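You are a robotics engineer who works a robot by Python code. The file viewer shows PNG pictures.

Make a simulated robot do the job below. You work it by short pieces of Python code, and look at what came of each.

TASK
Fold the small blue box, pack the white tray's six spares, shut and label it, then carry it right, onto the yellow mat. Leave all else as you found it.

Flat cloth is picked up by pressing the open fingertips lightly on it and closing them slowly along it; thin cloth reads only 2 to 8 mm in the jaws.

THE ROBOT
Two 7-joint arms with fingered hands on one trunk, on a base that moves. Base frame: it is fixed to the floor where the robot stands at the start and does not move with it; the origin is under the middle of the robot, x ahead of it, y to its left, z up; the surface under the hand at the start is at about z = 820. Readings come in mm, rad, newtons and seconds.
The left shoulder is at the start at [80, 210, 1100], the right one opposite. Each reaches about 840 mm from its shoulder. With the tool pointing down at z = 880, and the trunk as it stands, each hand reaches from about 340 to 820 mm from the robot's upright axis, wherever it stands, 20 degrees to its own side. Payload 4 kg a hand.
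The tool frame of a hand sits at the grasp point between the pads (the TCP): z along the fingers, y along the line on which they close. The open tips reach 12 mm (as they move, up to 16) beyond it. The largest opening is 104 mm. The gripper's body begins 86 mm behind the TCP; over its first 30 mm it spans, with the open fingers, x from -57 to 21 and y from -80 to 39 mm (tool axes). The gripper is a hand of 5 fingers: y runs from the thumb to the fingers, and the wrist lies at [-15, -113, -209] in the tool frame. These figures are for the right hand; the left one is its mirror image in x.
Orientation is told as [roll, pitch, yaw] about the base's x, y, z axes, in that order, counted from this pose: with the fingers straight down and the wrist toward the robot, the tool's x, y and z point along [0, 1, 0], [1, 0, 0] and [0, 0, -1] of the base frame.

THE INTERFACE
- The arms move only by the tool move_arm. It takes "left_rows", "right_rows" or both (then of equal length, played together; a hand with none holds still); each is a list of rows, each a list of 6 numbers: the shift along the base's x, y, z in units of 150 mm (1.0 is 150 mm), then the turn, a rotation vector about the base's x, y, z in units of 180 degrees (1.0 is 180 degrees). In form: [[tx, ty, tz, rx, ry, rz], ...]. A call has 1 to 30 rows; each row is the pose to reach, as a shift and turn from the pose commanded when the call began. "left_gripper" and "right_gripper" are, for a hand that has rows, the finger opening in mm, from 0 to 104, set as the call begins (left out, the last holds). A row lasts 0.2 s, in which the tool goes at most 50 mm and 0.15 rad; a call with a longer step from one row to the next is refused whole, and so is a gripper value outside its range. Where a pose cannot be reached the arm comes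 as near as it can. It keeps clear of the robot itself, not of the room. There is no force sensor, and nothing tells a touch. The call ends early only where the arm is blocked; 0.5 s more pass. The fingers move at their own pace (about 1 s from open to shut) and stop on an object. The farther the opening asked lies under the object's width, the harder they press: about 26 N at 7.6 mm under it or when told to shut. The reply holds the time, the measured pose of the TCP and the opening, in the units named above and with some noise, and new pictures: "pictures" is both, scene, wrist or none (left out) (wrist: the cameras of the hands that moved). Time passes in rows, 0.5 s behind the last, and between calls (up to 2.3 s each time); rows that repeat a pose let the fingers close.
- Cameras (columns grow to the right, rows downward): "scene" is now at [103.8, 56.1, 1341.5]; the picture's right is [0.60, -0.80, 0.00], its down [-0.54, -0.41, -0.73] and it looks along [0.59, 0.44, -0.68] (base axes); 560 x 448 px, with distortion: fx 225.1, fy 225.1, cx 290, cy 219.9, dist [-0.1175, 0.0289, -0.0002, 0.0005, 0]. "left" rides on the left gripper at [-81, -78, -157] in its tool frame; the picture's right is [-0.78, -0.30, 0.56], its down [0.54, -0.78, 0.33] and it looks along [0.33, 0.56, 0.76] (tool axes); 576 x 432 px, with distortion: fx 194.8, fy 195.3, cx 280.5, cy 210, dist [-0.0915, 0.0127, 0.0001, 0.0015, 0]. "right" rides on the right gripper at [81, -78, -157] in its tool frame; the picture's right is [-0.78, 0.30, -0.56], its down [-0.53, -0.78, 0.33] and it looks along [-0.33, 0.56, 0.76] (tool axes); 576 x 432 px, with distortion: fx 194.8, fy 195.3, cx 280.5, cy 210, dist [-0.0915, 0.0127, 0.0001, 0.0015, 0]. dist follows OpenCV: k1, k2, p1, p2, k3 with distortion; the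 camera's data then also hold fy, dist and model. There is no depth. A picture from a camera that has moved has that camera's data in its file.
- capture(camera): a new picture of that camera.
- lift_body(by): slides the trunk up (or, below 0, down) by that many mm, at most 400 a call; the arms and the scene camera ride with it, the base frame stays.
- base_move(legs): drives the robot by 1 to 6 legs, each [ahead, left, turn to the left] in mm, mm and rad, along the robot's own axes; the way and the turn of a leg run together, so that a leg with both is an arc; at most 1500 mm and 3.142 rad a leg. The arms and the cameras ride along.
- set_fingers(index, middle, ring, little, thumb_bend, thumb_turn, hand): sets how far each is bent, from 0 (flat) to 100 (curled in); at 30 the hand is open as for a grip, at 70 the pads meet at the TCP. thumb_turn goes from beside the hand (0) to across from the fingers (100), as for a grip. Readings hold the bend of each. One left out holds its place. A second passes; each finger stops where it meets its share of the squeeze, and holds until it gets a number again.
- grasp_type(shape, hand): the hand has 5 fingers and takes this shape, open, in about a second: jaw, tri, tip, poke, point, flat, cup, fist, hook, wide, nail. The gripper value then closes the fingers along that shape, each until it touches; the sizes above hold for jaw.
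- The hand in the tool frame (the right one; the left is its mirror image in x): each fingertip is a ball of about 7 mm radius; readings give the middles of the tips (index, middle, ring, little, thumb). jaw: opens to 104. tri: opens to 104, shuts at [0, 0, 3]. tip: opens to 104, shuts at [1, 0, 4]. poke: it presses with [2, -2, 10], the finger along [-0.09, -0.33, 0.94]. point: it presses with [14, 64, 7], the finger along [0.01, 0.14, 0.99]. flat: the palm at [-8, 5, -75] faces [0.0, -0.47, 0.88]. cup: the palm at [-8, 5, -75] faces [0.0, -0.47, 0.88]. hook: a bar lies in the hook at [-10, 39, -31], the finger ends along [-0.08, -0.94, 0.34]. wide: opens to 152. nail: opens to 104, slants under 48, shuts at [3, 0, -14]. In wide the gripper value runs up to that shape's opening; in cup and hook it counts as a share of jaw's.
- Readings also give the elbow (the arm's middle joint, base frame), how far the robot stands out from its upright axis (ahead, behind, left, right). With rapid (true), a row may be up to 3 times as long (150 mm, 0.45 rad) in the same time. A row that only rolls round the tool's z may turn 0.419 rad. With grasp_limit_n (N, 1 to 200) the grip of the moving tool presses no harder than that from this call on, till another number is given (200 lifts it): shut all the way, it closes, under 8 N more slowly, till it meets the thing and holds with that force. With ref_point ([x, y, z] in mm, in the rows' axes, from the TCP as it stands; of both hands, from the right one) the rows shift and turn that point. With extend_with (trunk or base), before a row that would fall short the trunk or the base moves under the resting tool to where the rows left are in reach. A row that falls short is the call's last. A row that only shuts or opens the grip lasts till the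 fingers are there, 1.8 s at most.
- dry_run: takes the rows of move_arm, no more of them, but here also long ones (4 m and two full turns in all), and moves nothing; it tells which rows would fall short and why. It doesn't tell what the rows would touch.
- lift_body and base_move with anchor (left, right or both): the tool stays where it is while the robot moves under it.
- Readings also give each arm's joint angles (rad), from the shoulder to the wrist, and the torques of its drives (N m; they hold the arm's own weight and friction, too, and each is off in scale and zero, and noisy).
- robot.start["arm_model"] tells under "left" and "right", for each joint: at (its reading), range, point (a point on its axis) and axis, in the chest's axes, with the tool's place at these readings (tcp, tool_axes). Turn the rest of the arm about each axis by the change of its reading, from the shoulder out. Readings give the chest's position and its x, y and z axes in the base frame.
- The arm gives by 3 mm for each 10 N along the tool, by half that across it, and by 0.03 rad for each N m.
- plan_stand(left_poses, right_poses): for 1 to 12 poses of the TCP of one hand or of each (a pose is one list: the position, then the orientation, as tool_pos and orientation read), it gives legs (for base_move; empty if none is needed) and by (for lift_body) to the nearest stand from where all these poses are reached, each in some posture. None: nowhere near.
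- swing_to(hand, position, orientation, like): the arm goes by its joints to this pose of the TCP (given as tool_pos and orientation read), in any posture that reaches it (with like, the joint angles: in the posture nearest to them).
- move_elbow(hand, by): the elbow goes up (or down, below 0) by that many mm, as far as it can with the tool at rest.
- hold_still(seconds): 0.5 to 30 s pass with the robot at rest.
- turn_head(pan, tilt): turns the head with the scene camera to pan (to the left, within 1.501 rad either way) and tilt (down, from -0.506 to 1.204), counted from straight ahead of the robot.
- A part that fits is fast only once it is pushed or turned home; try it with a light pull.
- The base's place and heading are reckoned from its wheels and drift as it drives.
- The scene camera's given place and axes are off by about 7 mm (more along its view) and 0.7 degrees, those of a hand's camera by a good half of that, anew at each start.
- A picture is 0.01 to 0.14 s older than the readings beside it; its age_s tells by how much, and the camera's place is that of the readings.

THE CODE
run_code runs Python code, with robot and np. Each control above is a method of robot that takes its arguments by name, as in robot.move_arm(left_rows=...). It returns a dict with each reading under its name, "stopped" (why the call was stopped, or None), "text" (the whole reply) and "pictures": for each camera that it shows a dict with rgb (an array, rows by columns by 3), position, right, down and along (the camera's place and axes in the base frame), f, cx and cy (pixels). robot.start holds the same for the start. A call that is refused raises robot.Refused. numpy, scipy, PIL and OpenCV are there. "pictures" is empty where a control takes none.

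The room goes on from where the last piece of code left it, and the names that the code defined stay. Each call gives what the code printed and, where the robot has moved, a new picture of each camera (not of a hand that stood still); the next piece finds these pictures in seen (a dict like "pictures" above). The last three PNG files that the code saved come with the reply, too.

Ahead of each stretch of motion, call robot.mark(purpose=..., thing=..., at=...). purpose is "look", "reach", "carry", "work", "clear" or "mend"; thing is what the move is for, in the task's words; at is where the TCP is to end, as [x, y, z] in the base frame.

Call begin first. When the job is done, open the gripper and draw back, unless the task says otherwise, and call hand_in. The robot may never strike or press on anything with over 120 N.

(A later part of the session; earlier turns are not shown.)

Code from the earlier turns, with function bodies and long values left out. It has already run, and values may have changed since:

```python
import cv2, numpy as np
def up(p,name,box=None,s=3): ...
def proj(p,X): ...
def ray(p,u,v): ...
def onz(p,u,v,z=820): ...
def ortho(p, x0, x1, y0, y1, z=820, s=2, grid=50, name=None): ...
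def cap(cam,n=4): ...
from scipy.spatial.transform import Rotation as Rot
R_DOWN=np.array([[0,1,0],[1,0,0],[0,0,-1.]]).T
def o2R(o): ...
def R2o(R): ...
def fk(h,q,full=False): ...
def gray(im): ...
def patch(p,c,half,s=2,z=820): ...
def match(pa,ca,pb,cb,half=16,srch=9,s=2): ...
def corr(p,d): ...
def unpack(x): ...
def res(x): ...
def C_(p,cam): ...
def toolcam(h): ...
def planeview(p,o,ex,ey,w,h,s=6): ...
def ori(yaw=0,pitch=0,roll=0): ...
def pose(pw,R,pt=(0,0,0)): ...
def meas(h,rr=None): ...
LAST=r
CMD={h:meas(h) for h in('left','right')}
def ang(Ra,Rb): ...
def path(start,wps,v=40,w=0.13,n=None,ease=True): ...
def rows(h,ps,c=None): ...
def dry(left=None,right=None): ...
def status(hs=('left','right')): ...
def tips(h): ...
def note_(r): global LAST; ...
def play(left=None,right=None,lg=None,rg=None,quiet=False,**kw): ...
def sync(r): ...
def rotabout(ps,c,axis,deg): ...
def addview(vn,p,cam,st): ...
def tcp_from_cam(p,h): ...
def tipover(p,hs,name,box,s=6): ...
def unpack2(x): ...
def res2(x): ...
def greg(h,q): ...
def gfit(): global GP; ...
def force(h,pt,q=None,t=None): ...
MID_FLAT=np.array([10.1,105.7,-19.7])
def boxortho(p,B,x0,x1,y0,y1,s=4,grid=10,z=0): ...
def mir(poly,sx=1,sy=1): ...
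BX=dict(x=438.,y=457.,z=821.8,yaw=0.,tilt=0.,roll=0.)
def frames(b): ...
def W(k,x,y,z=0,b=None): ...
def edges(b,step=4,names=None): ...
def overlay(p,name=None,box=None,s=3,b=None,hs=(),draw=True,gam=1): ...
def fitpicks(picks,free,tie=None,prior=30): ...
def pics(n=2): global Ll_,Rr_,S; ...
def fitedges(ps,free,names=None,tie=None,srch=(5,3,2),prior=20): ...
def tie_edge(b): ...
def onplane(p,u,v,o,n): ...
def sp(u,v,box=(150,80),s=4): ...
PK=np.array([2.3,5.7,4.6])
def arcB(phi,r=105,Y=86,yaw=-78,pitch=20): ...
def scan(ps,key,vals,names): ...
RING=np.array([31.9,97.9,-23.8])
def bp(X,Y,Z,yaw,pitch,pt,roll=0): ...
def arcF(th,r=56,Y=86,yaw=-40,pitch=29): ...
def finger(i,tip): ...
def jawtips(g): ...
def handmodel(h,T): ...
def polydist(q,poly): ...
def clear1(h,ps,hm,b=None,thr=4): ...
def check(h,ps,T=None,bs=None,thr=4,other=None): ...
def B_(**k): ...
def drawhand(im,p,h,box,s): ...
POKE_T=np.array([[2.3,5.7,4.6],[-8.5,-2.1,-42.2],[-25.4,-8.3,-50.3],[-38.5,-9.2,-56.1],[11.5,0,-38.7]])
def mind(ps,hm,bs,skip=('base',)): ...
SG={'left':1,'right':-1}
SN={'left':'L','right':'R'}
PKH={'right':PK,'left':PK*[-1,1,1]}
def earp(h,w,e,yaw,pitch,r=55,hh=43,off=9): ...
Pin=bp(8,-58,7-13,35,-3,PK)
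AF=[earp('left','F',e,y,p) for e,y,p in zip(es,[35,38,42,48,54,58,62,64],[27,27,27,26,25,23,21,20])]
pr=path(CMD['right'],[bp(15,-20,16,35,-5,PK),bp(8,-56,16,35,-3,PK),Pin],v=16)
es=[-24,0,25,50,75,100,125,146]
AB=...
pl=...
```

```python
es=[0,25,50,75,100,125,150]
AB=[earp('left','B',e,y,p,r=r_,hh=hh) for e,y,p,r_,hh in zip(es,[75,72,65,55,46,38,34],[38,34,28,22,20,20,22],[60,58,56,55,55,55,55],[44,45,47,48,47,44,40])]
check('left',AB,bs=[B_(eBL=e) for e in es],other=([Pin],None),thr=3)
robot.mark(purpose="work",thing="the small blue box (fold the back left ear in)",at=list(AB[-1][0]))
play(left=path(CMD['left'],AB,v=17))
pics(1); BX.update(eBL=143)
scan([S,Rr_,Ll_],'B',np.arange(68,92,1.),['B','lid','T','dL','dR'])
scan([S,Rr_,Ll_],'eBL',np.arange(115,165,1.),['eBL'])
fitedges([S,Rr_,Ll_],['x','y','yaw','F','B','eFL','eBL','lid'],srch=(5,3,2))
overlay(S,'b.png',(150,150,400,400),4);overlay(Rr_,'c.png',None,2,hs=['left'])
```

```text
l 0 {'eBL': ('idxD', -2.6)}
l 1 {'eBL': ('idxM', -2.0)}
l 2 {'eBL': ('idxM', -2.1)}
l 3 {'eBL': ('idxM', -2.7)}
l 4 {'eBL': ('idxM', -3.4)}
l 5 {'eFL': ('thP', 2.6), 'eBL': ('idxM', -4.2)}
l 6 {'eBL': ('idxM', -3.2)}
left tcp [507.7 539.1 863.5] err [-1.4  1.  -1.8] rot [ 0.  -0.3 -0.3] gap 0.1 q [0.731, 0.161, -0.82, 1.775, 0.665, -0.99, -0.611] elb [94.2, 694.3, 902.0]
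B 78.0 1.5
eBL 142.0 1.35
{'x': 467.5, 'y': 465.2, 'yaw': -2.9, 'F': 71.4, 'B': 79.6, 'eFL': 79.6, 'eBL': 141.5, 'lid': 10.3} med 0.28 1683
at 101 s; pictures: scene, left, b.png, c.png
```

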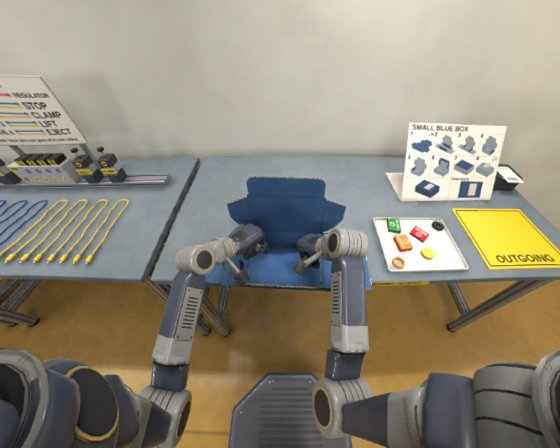

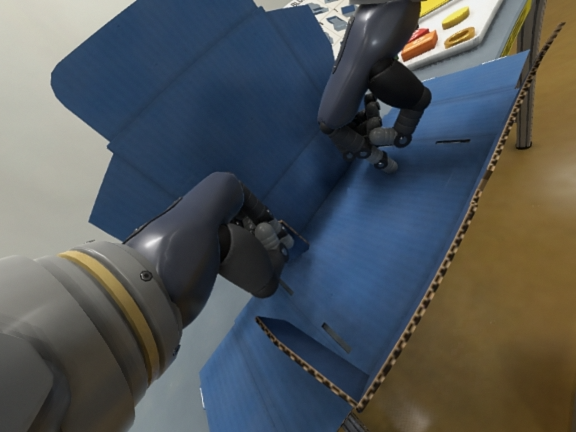

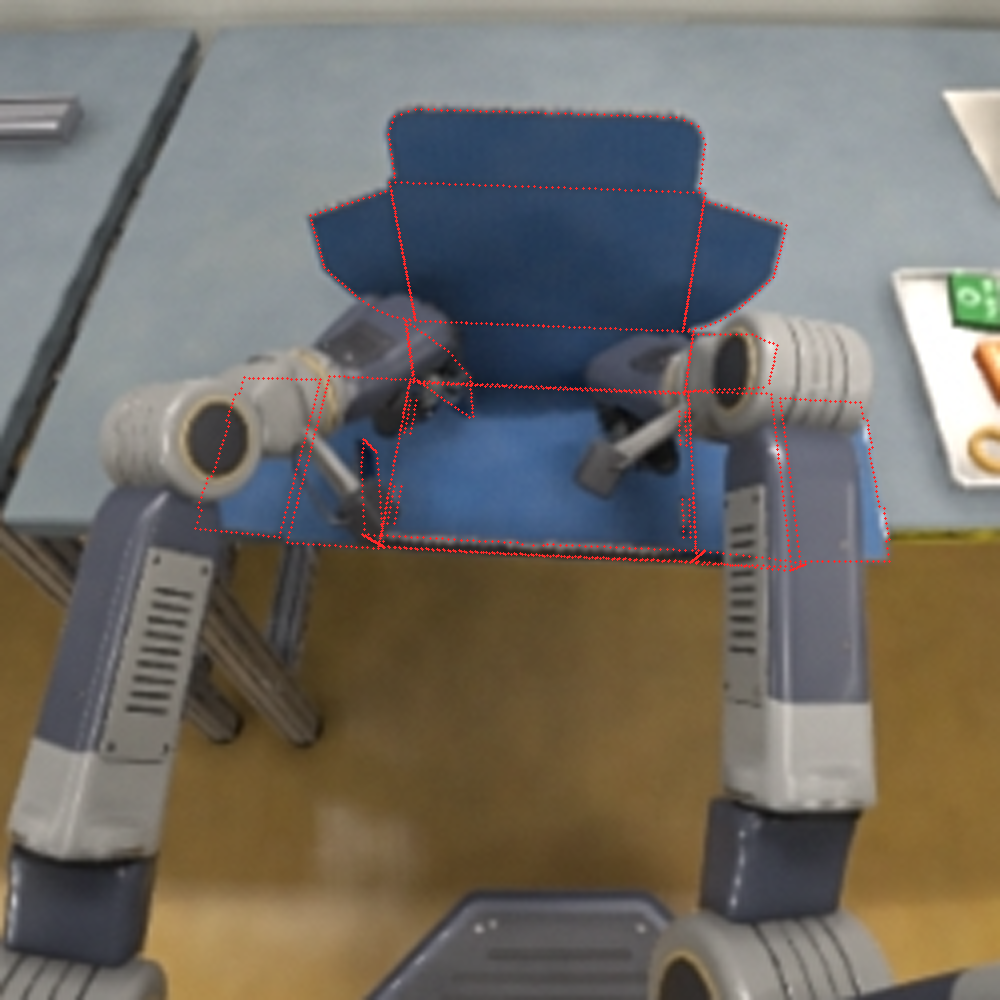

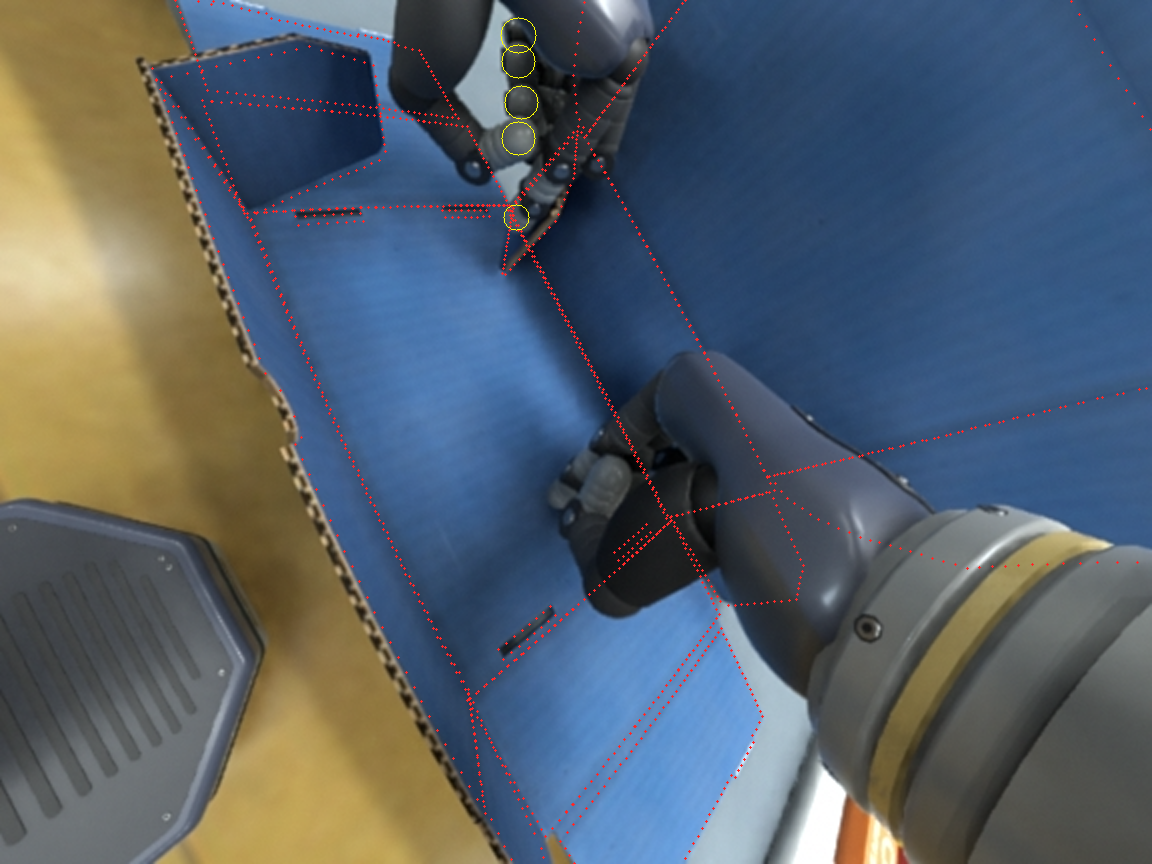

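```python
note_(robot.hold_still(seconds=3))
e_=bp(40,200,100,-80,45,PKH['left'])
robot.mark(purpose="clear",thing="the small blue box (back left ear)",at=list(e_[0]))
pl=path(CMD['left'],[earp('left','B',120,42,21,hh=38),earp('left','B',90,52,23,hh=38),earp('left','B',62,64,30,hh=42),bp(32,185,66,-74,38,PKH['left']),e_],v=26)
check('left',pl[4:],bs=[B_(eBL=79)]*30)
play(left=pl)
pics(2); BX.update(eBL=78,lid=13)
scan([S,Rr_,Ll_],'B',np.arange(68,92,1.),['B','lid','T','dL','dR'])
scan([S,Rr_,Ll_],'eBL',np.arange(55,105,1.),['eBL'])
fitedges([S,Rr_,Ll_],['x','y','yaw','F','B','eFL','eBL','lid'],srch=(5,3,2))
overlay(Ll_,'b.png',None,2);overlay(Rr_,'c.png',None,2,hs=['left'])
```

```text
left tcp [517.4 672.1 921.7] err [-1.2  1.6  0.5] rot [-0.1  0.2 -0.1] gap 0.1 q [0.756, 0.796, -0.593, 0.843, 1.834, -1.772, -1.621] elb [214.5, 811.4, 977.1]
B 75.0 1.59
eBL 84.0 1.23
{'x': 467.3, 'y': 466.0, 'yaw': -2.9, 'F': 70.8, 'B': 77.8, 'eFL': 75.9, 'eBL': 81.4, 'lid': 9.5} med 0.26 2132
at 107 s; pictures: scene, right, left, b.png, c.png
```

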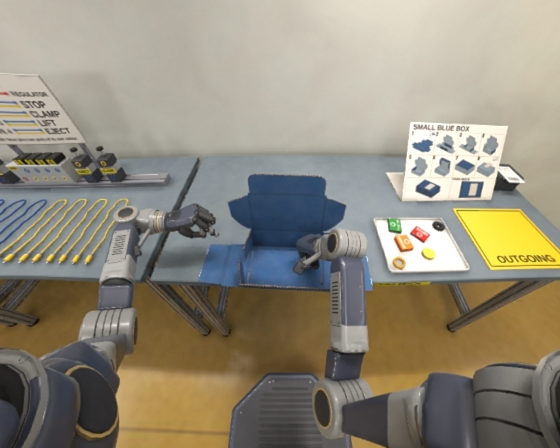

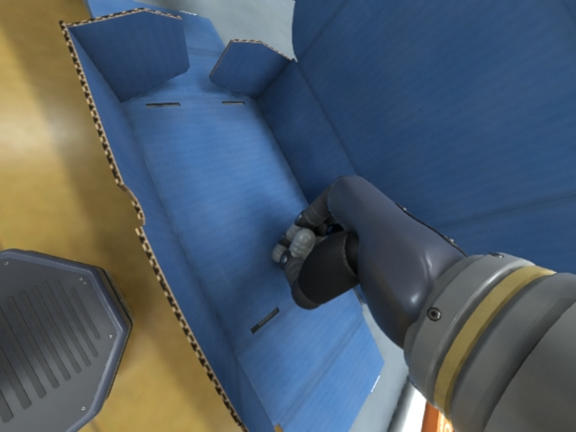

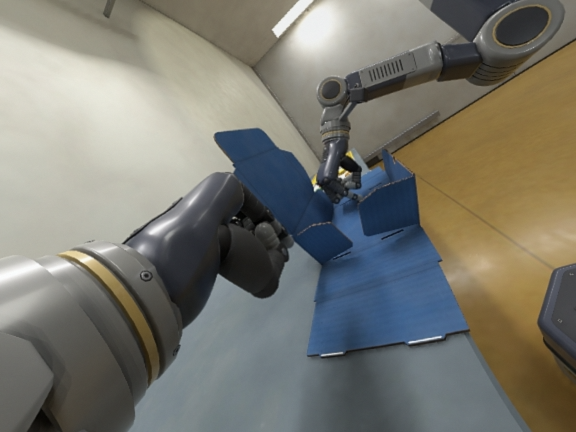

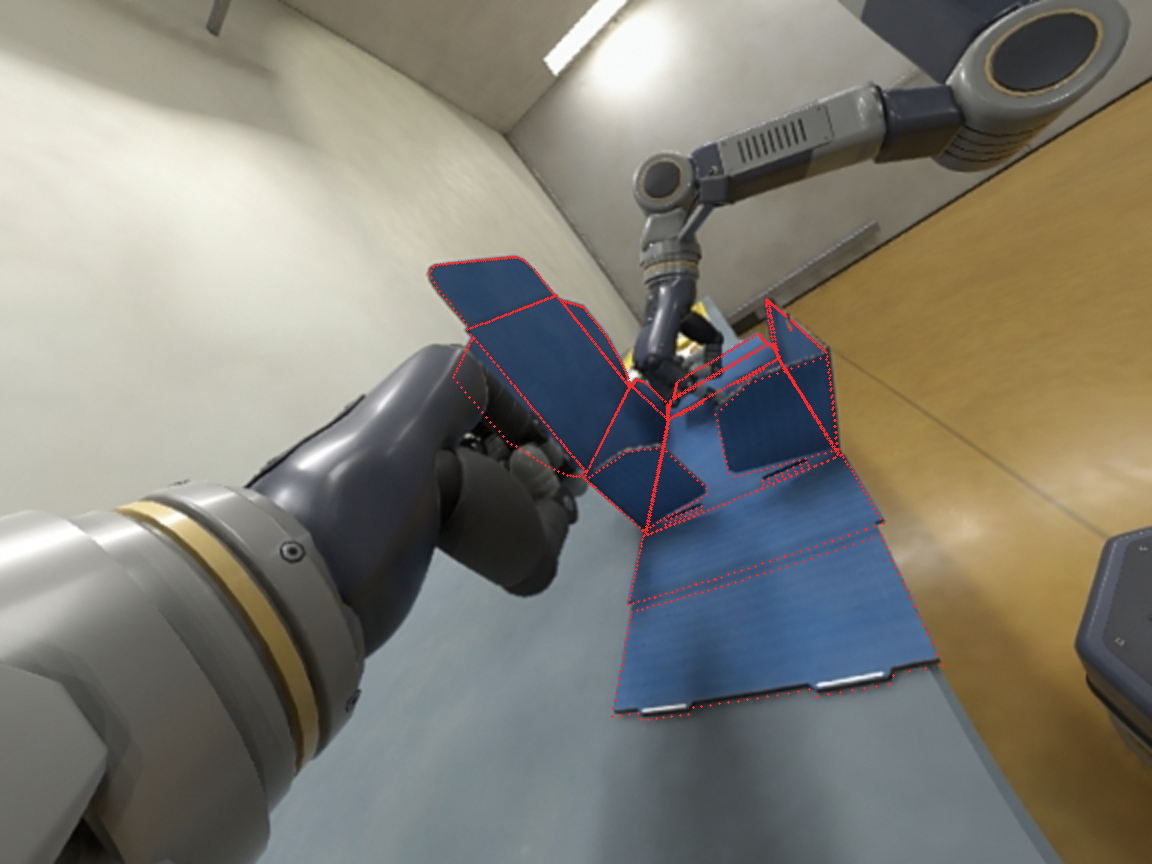

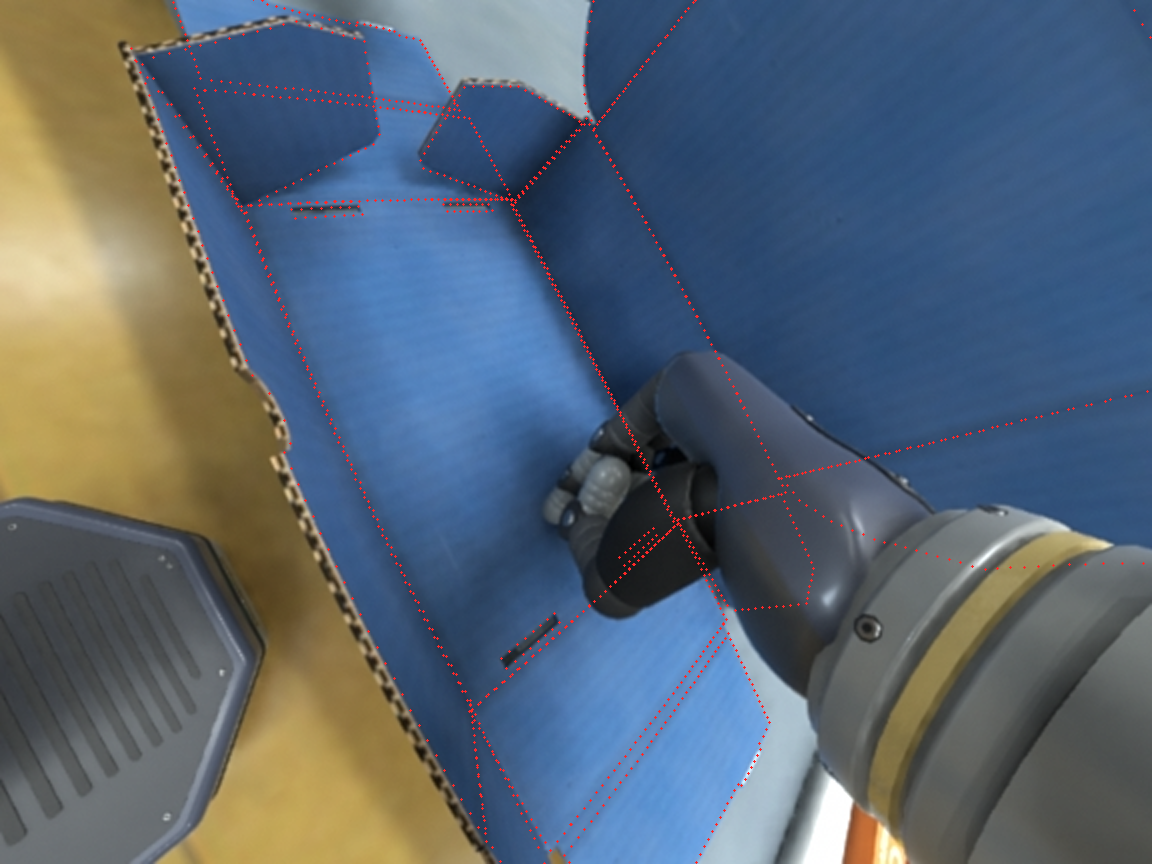

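```python
print(LAST['right_bend'],tips('right')[0],force('right',PK)); status(['right'])
PL=PKH['left']
e_=bp(47,146,152,-82,45,PL)
robot.mark(purpose="mend",thing="the small blue box (set the back wall upright again)",at=list(e_[0]))
pl=path(CMD['left'],[bp(85,196,135,-82,45,PL),bp(108,176,150,-82,45,PL),bp(100,148,152,-82,45,PL),bp(75,146,152,-82,45,PL),e_],v=22)
check('left',pl); dry(left=pl)
play(left=pl+[pl[-1]]*2)
pics(1); BX.update(B=92,lid=14,dL=8)
fitedges([S,Rr_,Ll_],['x','y','yaw','B','lid','dL','eBL'],srch=(6,3,2))
e_=bp(55,250,130,-66,30,PL)
robot.mark(purpose="clear",thing="the small blue box (back wall)",at=list(e_[0]))
pl=path(CMD['left'],[bp(62,148,152,-82,45,PL),bp(76,160,150,-81,44,PL),bp(76,200,145,-76,40,PL),e_],v=18)
play(left=pl)
pics(2); BX.update(B=86,lid=13,dL=5)
scan([S,Rr_,Ll_],'B',np.arange(72,94,1.),['B','eBR','eBL'])
scan([S,Rr_,Ll_],'lid',np.arange(4,20,1.),['lid','T','dL','dR'])
fitedges([S,Rr_,Ll_],['x','y','yaw','F','B','eFL','eBL','lid'],srch=(4,2))
overlay(Ll_,'b.png',None,2);overlay(Rr_,'c.png',None,2,hs=['left'])
```

```text
[75.0, 93.0, 95.0, 96.0, 100.0, 100.0] [462.2 402.2 831.1] (array([ 2.5,  0.9, 13. ]), array([-0.37, -0.07, -0.31,  0.09, -0.1 ,  0.03,  0.03]))
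right tcp [471.8 403.4 828.6] err [ 2.3 -0.5  7.7] rot [ 0.5 -0.3 -0.1] gap 0.1 q [-1.107, 0.436, 1.059, 1.721, -0.063, -1.415, -0.578] elb [113.8, 356.1, 921.5]
l 6 {'dL': ('idxM', -4.8)}
l 7 {'dL': ('midM', -7.2)}
l 8 {'dL': ('ringP', -7.1)}
every row is in reach
left fingertips at the last pose, as now bent (base frame): [[519.0, 615.0, 970.0], [527.0, 653.0, 1003.0], [543.0, 663.0, 1006.0], [554.0, 669.0, 1010.0], [513.0, 648.0, 999.0]]
left tcp [520.  618.1 970.3] err [-2.7  1.1 -2.9] rot [-0.2  0.1 -0. ] gap 0.1 q [0.693, 0.784, -0.593, 1.04, 1.857, -1.688, -1.436] elb [222.2, 799.0, 975.6]
{'x': 467.3, 'y': 466.4, 'yaw': -2.8, 'B': 92.2, 'lid': 15.8, 'dL': 13.1, 'eBL': 80.8} med 0.27 2186
left tcp [533.1 723.2 953. ] err [-0.7  2.2 -0.1] rot [-0.4  0.1 -0.2] gap 0.1 q [0.913, 0.84, -0.661, 1.121, 1.662, -1.613, -1.325] elb [195.2, 837.2, 987.9]
B 89.0 1.28
lid 14.0 1.3
{'x': 467.5, 'y': 466.2, 'yaw': -2.9, 'F': 70.7, 'B': 89.1, 'eFL': 76.1, 'eBL': 79.8, 'lid': 13.2} med 0.27 2165
at 112 s; pictures: scene, left, b.png, c.png
```

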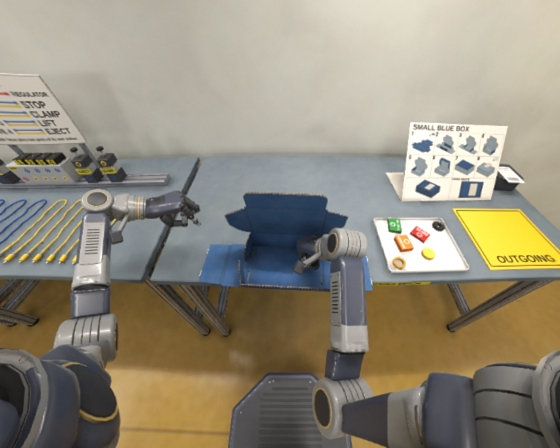

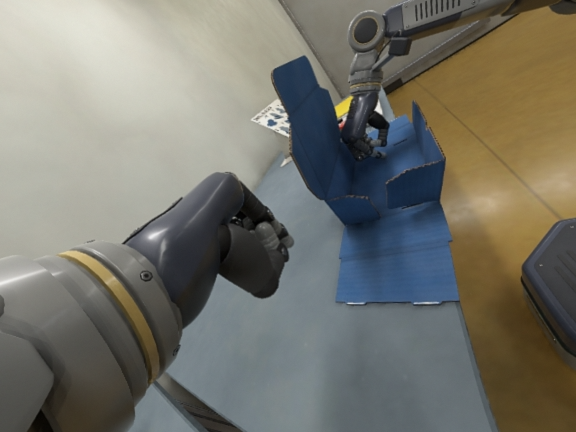

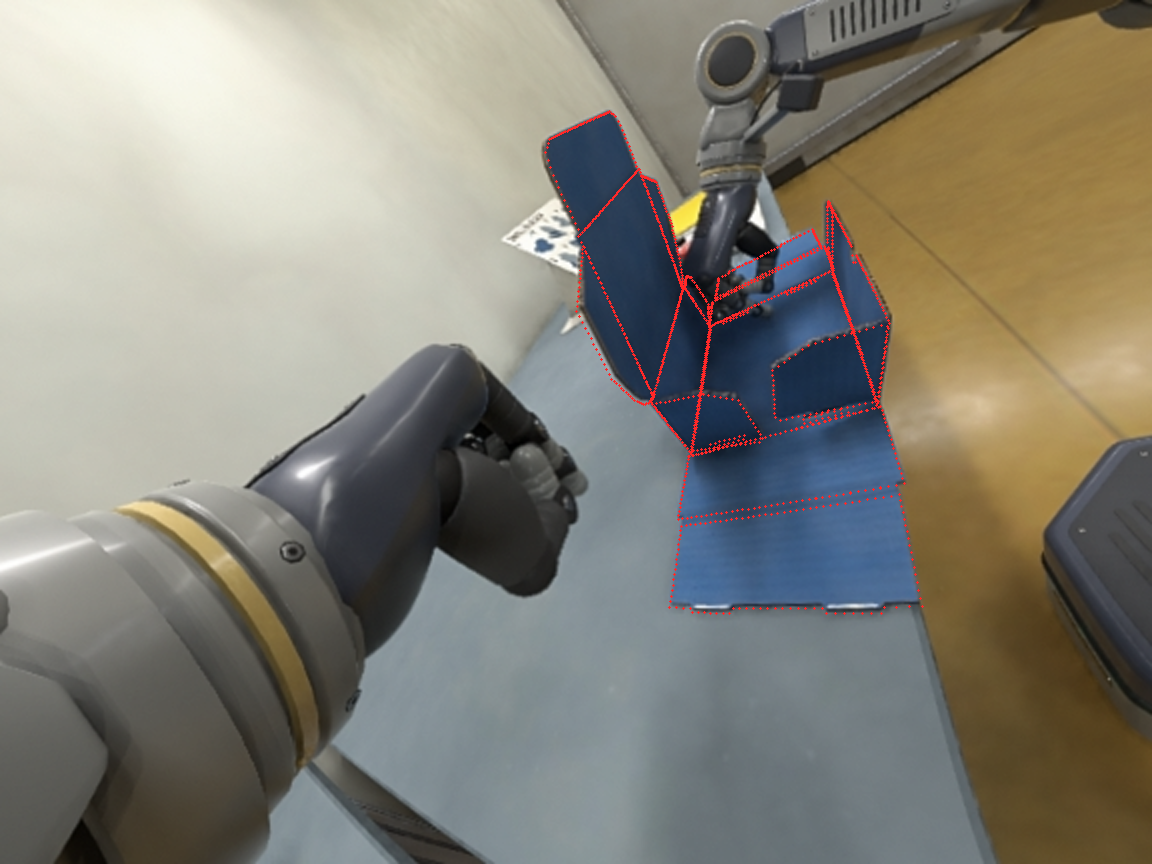

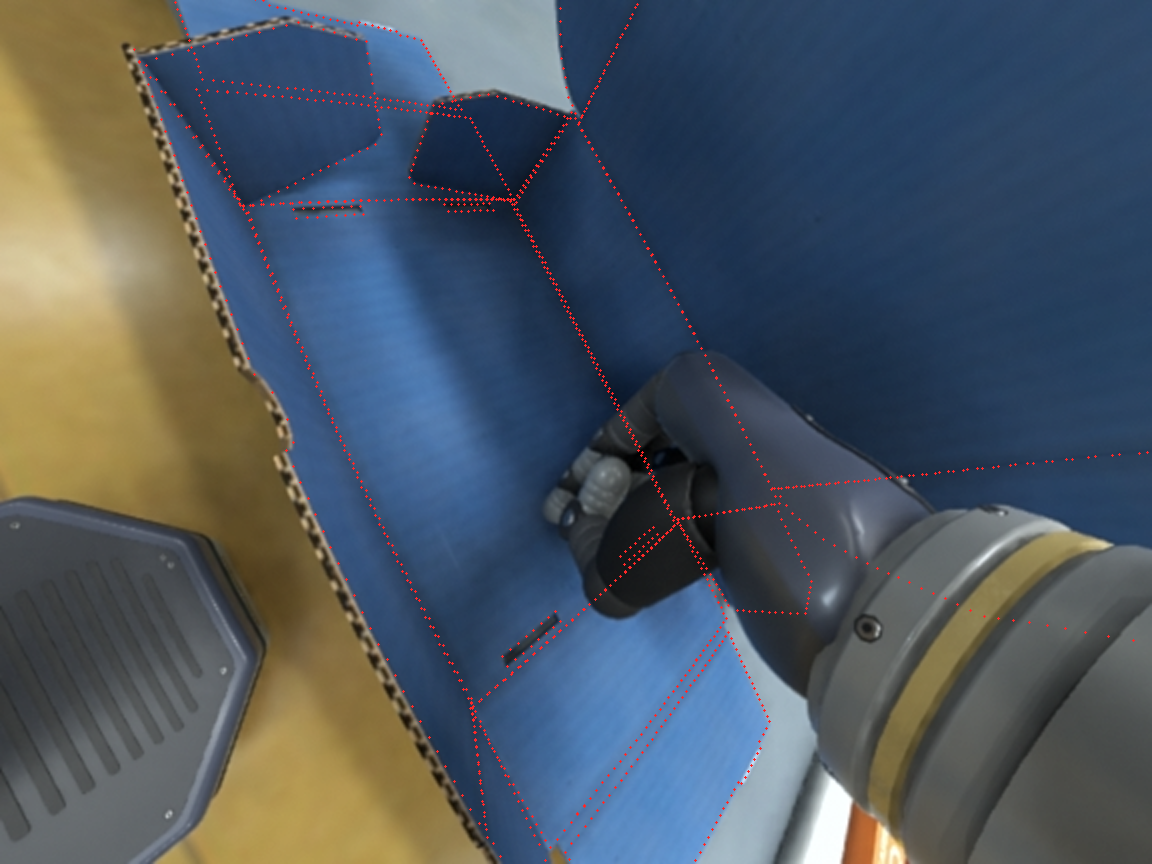

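```python
BX.update(dL=10); fitedges([S,Rr_,Ll_],['dL','lid','B'],srch=(4,2))
e_=bp(69,150,148,-36,58,PL)
robot.mark(purpose="mend",thing="the small blue box (ease the lid's left flap out of the side wall's path)",at=list(e_[0]))
pl=path(CMD['left'],[bp(22,195,142,-44,52,PL),bp(28,152,148,-36,58,PL),bp(48,150,148,-36,58,PL),e_],v=20,w=.12)
Pin=bp(8,-58,7-11,35,13,PK)
pr=path(CMD['right'],[bp(8,-58,14,35,4,PK),bp(8,-58,12,35,13,PK),Pin],n=7)
check('left',pl,other=(pr,None)); check('right',[(Pin[0]+[0,0,11],Pin[1])],T=POKE_T,bs=[B_(F=90)]); dry(left=pl,right=pr)
play(left=pl,right=pr)
print(LAST['right_bend'],tips('right')[0],force('right',PK))
e_=bp(-95,205,110,-36,32,PL)
robot.mark(purpose="reach",thing="the small blue box (front wall and left side flap)",at=list(e_[0]))
pl=path(CMD['left'],[bp(50,152,148,-36,58,PL),bp(0,175,138,-36,50,PL),e_],v=30)
play(left=pl)
pics(2); BX.update(B=83,lid=9,dL=4)
scan([S,Rr_,Ll_],'B',np.arange(72,94,1.),['B','eBR','eBL'])
scan([S,Rr_,Ll_],'lid',np.arange(4,20,1.),['lid','T','dR'])
scan([S,Rr_,Ll_],'dL',np.arange(-6,16,1.),['dL'])
fitedges([S,Rr_,Ll_],['x','y','yaw','F','B','eFL','eBL','lid','dL'],srch=(4,2))
R_,t_=frames(BX)['base']; print([((W('dL',*q)-t_)@R_).round(1) for q in[(207,163.5),(172,144),(220,110)]])
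overlay(Ll_,'b.png',None,2);overlay(Rr_,'c.png',None,2,hs=['left'])
```

```text
{'dL': 9.9, 'lid': 13.5, 'B': 88.8} med 0.25 2172
l 8 {'dL': ('midP', -2.5)}
l 9 {'dL': ('idxP', -7.1)}
l 10 {'dL': ('idxP', 1.6)}
r 0 {'base': ('idxTIP', -0.0), 'table': ('idxTIP', 2.0)}
every row is in reach
left fingertips at the last pose, as now bent (base frame): [[538.0, 615.0, 965.0], [512.0, 652.0, 989.0], [515.0, 670.0, 990.0], [518.0, 683.0, 992.0], [506.0, 637.0, 986.0]]
right fingertips at the last pose, as now bent (base frame): [[458.0, 400.0, 822.0], [461.0, 387.0, 867.0], [465.0, 370.0, 874.0], [468.0, 358.0, 880.0], [454.0, 400.0, 861.0]]
left tcp [537.  620.  966.4] err [-2.5  1.2 -1.3] rot [ 0.1 -0.  -0.3] gap 0.1 q [0.951, 0.157, -0.635, 1.644, 1.639, -0.981, -1.393] elb [83.0, 693.1, 899.8]
right tcp [467.9 398.8 831.5] err [-0.3 -3.6 10.3] rot [ 0.9 -0.8 -0.3] gap 0.1 q [-1.363, 0.059, 1.189, 1.843, 0.302, -1.042, -0.438] elb [62.3, 254.7, 900.4]
[71.0, 93.0, 95.0, 96.0, 100.0, 100.0] [465.4 400.1 829.7] (array([-1.3, -1.4, 21.5]), array([-0.02,  0.05, -0.39,  0.12, -0.09, -0.  , -0.02]))
left tcp [379.6 681.2 930.8] err [ 1.3 -0.9 -1.6] rot [-0.3 -0.1 -0.4] gap 0.1 q [1.196, -0.077, -0.363, 2.079, 1.194, -1.689, -1.145] elb [53.7, 624.6, 903.8]
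B 81.0 1.1
lid 13.0 1.23
dL 7.0 1.17
{'x': 466.8, 'y': 467.0, 'yaw': -3.0, 'F': 72.1, 'B': 80.2, 'eFL': 76.5, 'eBL': 81.6, 'lid': 13.3, 'dL': 8.4} med 0.26 2315
[array([ 72.5, 162.7, 130. ]), array([ 77.5, 143.4,  95.2]), array([ 79.5, 109.8, 143.5])]
at 118 s; pictures: scene, right, left, b.png, c.png
```

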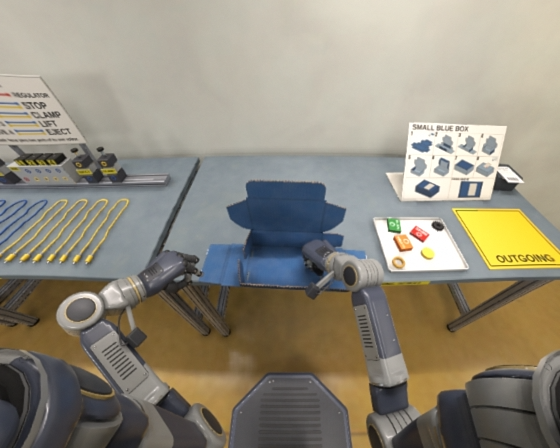

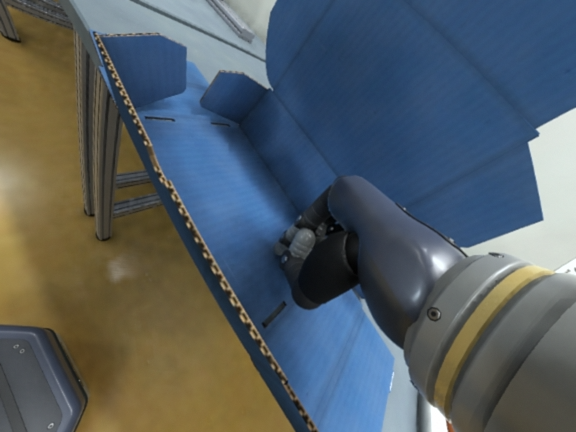

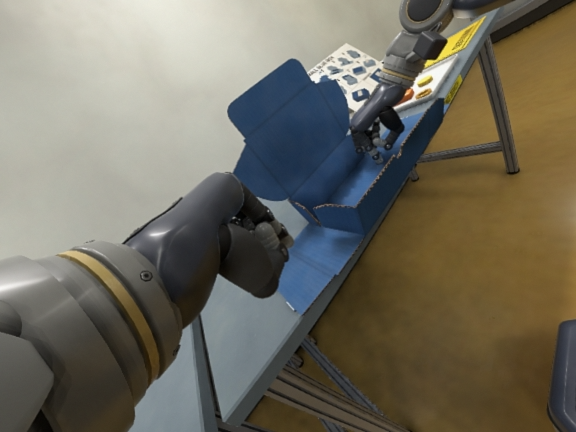

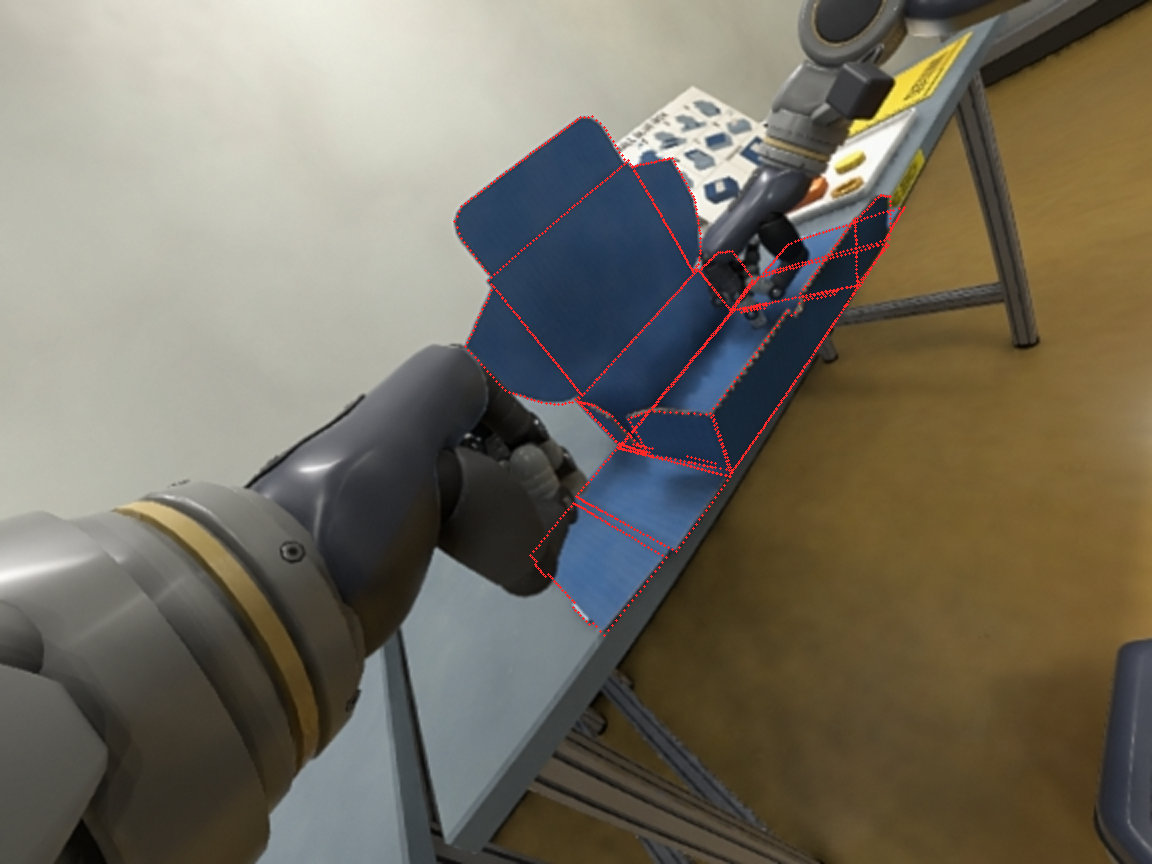

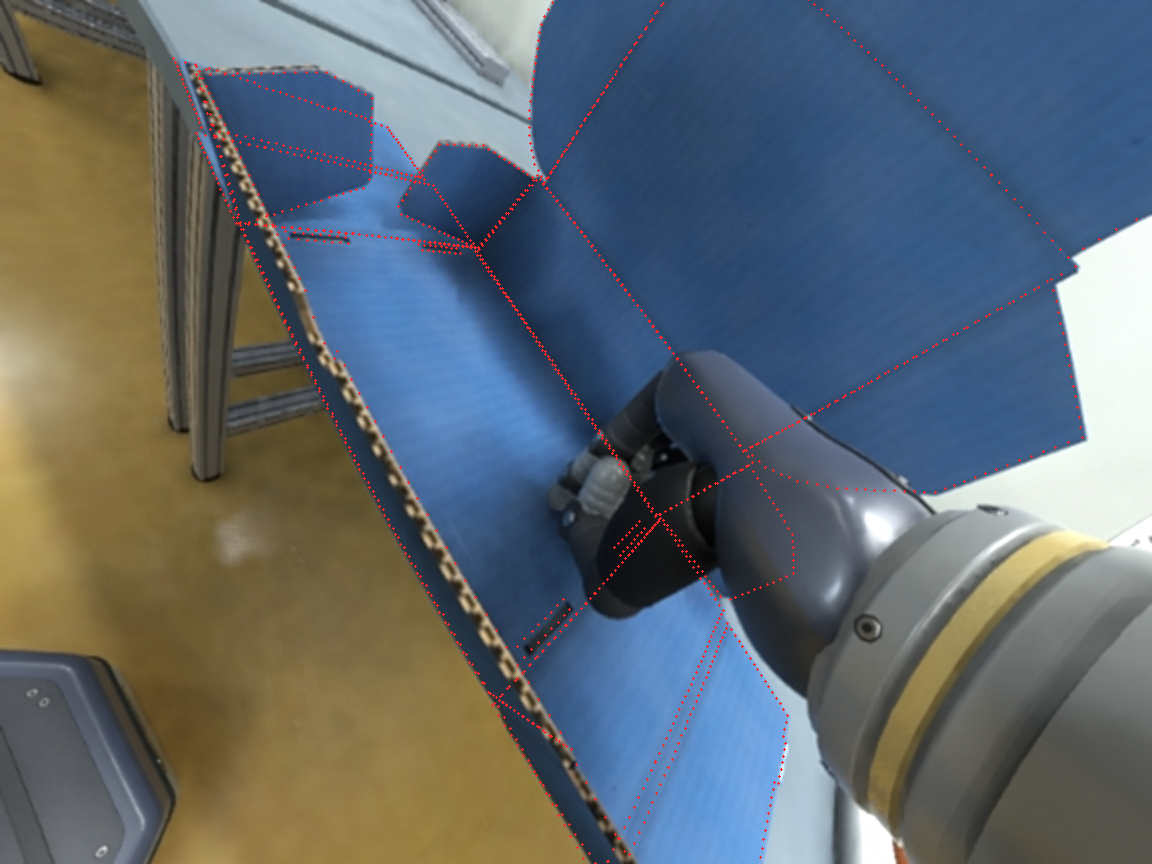

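```python
robot.mark(purpose="reach",thing="the small blue box (front wall and left side flap)",at=list(arcF(60,52,72)[0]))
note_(robot.grasp_type(shape='flat',hand='left')); print(LAST['left_fingertips'])
FLAT={'left':np.array([[-12.1,96.1,-24],[10.1,105.7,-19.7],[31.9,97.9,-23.8],[54.3,73.3,-32.6],[-45,54,-45]])}; FLAT['right']=FLAT['left']*[-1,1,1]
def ori2(yaw,pitch,roll): return Rot.from_euler('ZXY',[yaw,roll,-pitch],degrees=True).as_matrix()@R_DOWN
def sideb(h,al,ph=0):
    n=SN[h]; return B_(**{'o'+n:al,'s'+n:min(ph,90),'i'+n:max(ph-90,0)})
def flapp(h,al,r,X,yaw,pitch,roll,ph=0,pt=None,off=8.7):
    n=SN[h]; s=SG[h]; k=('o' if r<=70 else 'i')+n
    return pose(W(k,X,s*(115.5+r),-off,sideb(h,al,ph)),ori2(BX['yaw']-s*yaw,pitch,s*roll),FLAT[h][1] if pt is None else pt)
KS=[(-5,55,-71,14,30,0,0),(8,55,-71,14,30,8,0),(22,56,-70,15,30,22,0),(36,60,-58,22,30,32,0),(52,78,-38,46,30,24,0),(68,105,-18,72,28,8,0),(84,124,-10,85,26,0,0),
    (91,126,-10,86,22,0,22),(91,126,-10,86,16,0,48),(91,126,-10,86,9,0,75),(91,126,-10,86,2,0,102)]
A=[flapp('left',*k) for k in KS]
BX['F']=88
check('left',A,T=FLAT['left'],bs=[sideb('left',max(k[0],0),k[6]) for k in KS],other=([CMD['right']],None),thr=3)
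BX['F']=72
pre=[bp(-150,150,75,-36,30,RING),arcF(58,52,74,-34),arcF(100,52,74,-34),arcF(72,52,90,-30),bp(-112,165,10,-16,30,MID_FLAT),bp(-92,170,-14,-14,30,MID_FLAT)]
dry(left=pre+A)
```

```text
[[-11.5, 92.8, -20.8], [11.2, 103.3, -16.0], [32.1, 91.4, -16.5], [56.0, 67.0, -28.8], [-44.4, 54.7, -46.3]]
l 0 {'table': ('midTIP', -0.9)}
l 1 {'oL': ('midTIP', -0.3), 'sL': ('ringTIP', 1.1), 'iL': ('ringTIP', 0.7), 'table': ('midTIP', -0.9)}
l 2 {'oL': ('midTIP', -0.3), 'sL': ('ringTIP', 1.6), 'iL': ('ringTIP', 0.8)}
l 3 {'oL': ('midTIP', -0.3), 'sL': ('midD', 2.7), 'iL': ('ringTIP', 2.7)}
l 4 {'oL': ('idxTIP', 0.9), 'sL': ('midTIP', 0.1), 'iL': ('midTIP', -0.3)}
l 5 {'iL': ('midTIP', -0.3)}
l 6 {'iL': ('midTIP', -0.3)}
l 7 {'iL': ('midTIP', -0.3)}
l 8 {'iL': ('midTIP', -0.3)}
l 9 {'iL': ('midTIP', -0.3)}
l 10 {'iL': ('midTIP', -0.3)}
every row is in reach
left fingertips at the last pose, as now bent (base frame): [[437.0, 536.0, 886.0], [459.0, 527.0, 882.0], [480.0, 539.0, 881.0], [503.0, 564.0, 892.0], [403.0, 575.0, 909.0]]
at 119 s; pictures: scene
```

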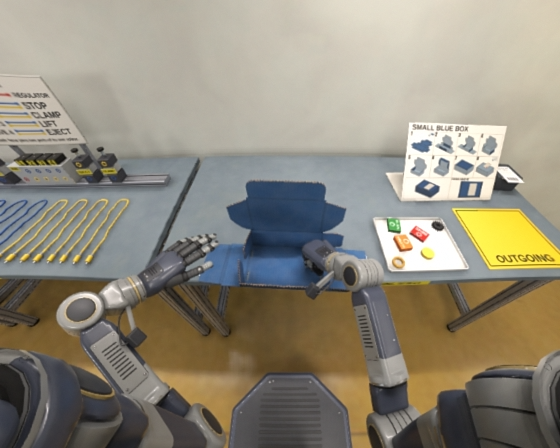

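```python
pics(2)
overlay(S,'a.png',s=2,hs=('left','right'))
overlay(Ll_,'b.png',s=2,hs=('left','right'))
overlay(Rr_,'c.png',s=2,hs=('left','right'))
```

```text
at 119 s; pictures: a.png, b.png, c.png
```

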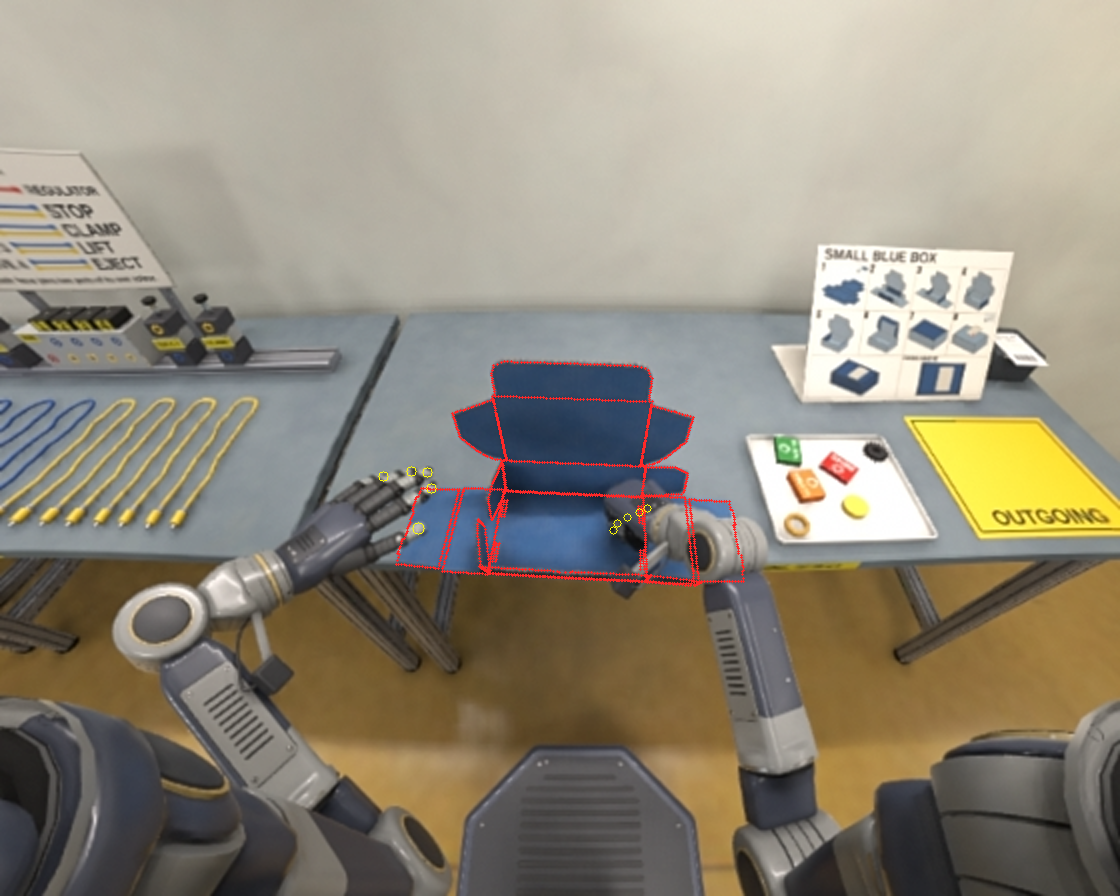

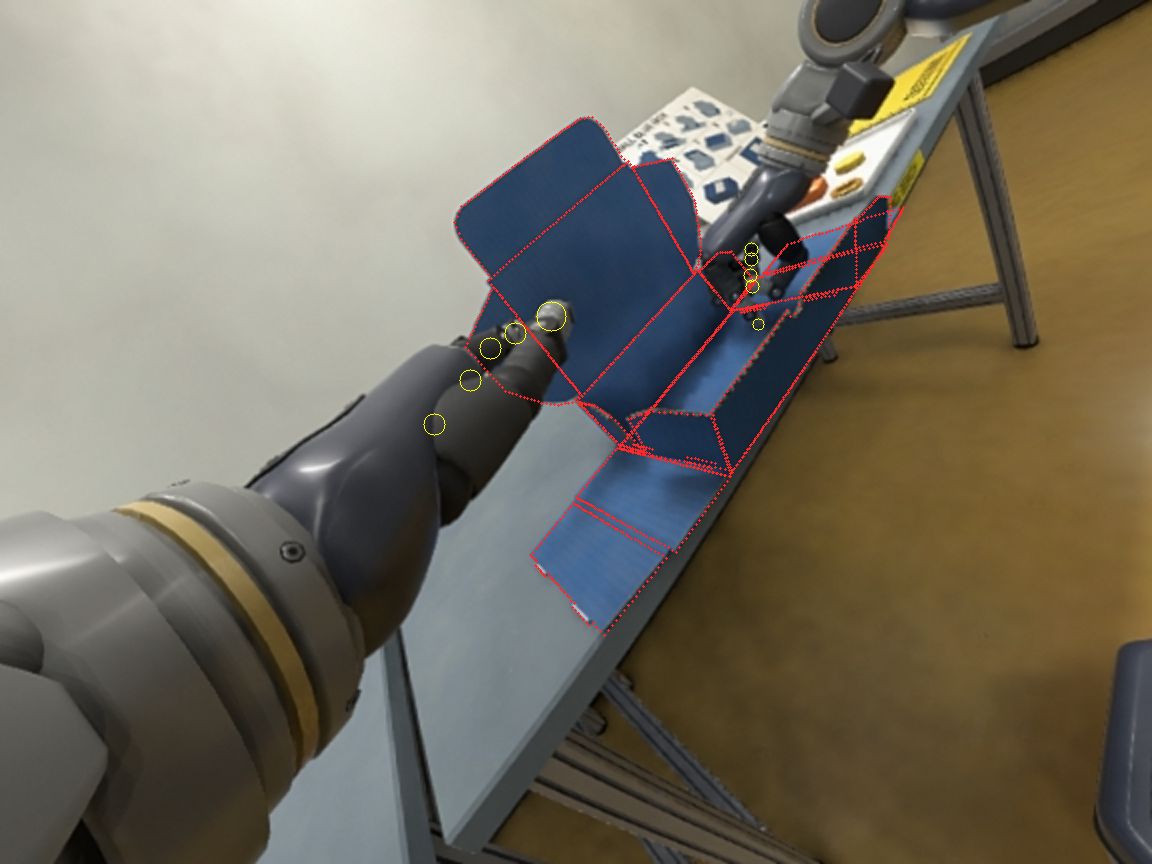

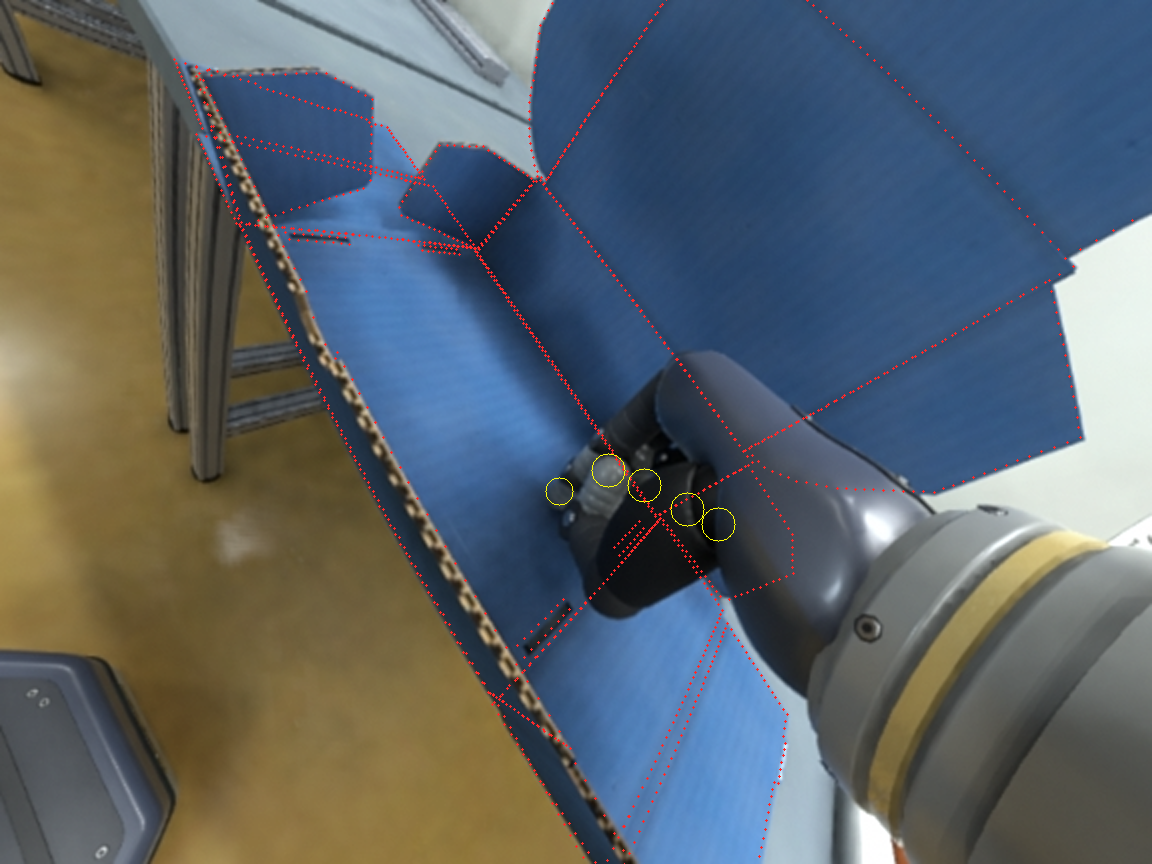

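```python
pre=[bp(-150,150,75,-36,30,RING),arcF(58,52,74,-34),arcF(100,52,74,-34),arcF(72,52,90,-30),bp(-112,165,10,-16,30,MID_FLAT),bp(-92,170,-14,-14,30,MID_FLAT)]
P=path(CMD['left'],pre,v=35)
print(len(P))
hm=handmodel('left',LAST['left_fingertips'])
Rb,tb=frames(BX)['base']
for i,p in enumerate(P):
    tp=(np.array(LAST['left_fingertips'])@p[1].T+p[0]-tb)@Rb
    print(i,tp[[1,2,4]].round(0).tolist(), clear1('left',p,hm,None,4))
check('left',P,other=([CMD['right']],None),thr=-99)
dry(left=P)
```

```text
15
0 [[-60.0, 170.0, 162.0], [-56.0, 193.0, 156.0], [-139.0, 159.0, 162.0]] {}
1 [[-91.0, 166.0, 143.0], [-87.0, 189.0, 137.0], [-170.0, 154.0, 144.0]] {}
2 [[-118.0, 159.0, 124.0], [-114.0, 182.0, 118.0], [-197.0, 147.0, 125.0]] {}
3 [[-139.0, 150.0, 105.0], [-135.0, 173.0, 99.0], [-218.0, 139.0, 106.0]] {}
4 [[-152.0, 139.0, 86.0], [-148.0, 162.0, 81.0], [-231.0, 128.0, 88.0]] {}
5 [[-155.0, 127.0, 70.0], [-151.0, 150.0, 64.0], [-234.0, 116.0, 72.0]] {}
6 [[-146.0, 98.0, 52.0], [-142.0, 121.0, 47.0], [-225.0, 86.0, 55.0]] {}
7 [[-127.0, 62.0, 38.0], [-124.0, 86.0, 33.0], [-206.0, 49.0, 41.0]] {}
8 [[-102.0, 52.0, 37.0], [-99.0, 75.0, 32.0], [-181.0, 38.0, 41.0]] {}
9 [[-81.0, 54.0, 47.0], [-78.0, 78.0, 42.0], [-159.0, 39.0, 50.0]] {'F': ('midD', -7.7), 'eFL': ('litTIP', -7.5)}
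10 [[-103.0, 78.0, 39.0], [-103.0, 102.0, 33.0], [-180.0, 56.0, 42.0]] {}
11 [[-109.0, 119.0, 28.0], [-110.0, 142.0, 23.0], [-183.0, 91.0, 31.0]] {}
12 [[-112.0, 155.0, 15.0], [-115.0, 178.0, 10.0], [-184.0, 121.0, 17.0]] {}
13 [[-110.0, 167.0, 0.0], [-114.0, 190.0, -5.0], [-180.0, 129.0, 2.0]] {}
14 [[-92.0, 171.0, -18.0], [-97.0, 194.0, -24.0], [-161.0, 131.0, -16.0]] {}
every row is in reach
left fingertips at the last pose, as now bent (base frame): [[365.0, 625.0, 802.0], [382.0, 643.0, 803.0], [378.0, 666.0, 797.0], [360.0, 697.0, 795.0], [312.0, 607.0, 804.0]]
at 119 s; pictures: scene
```

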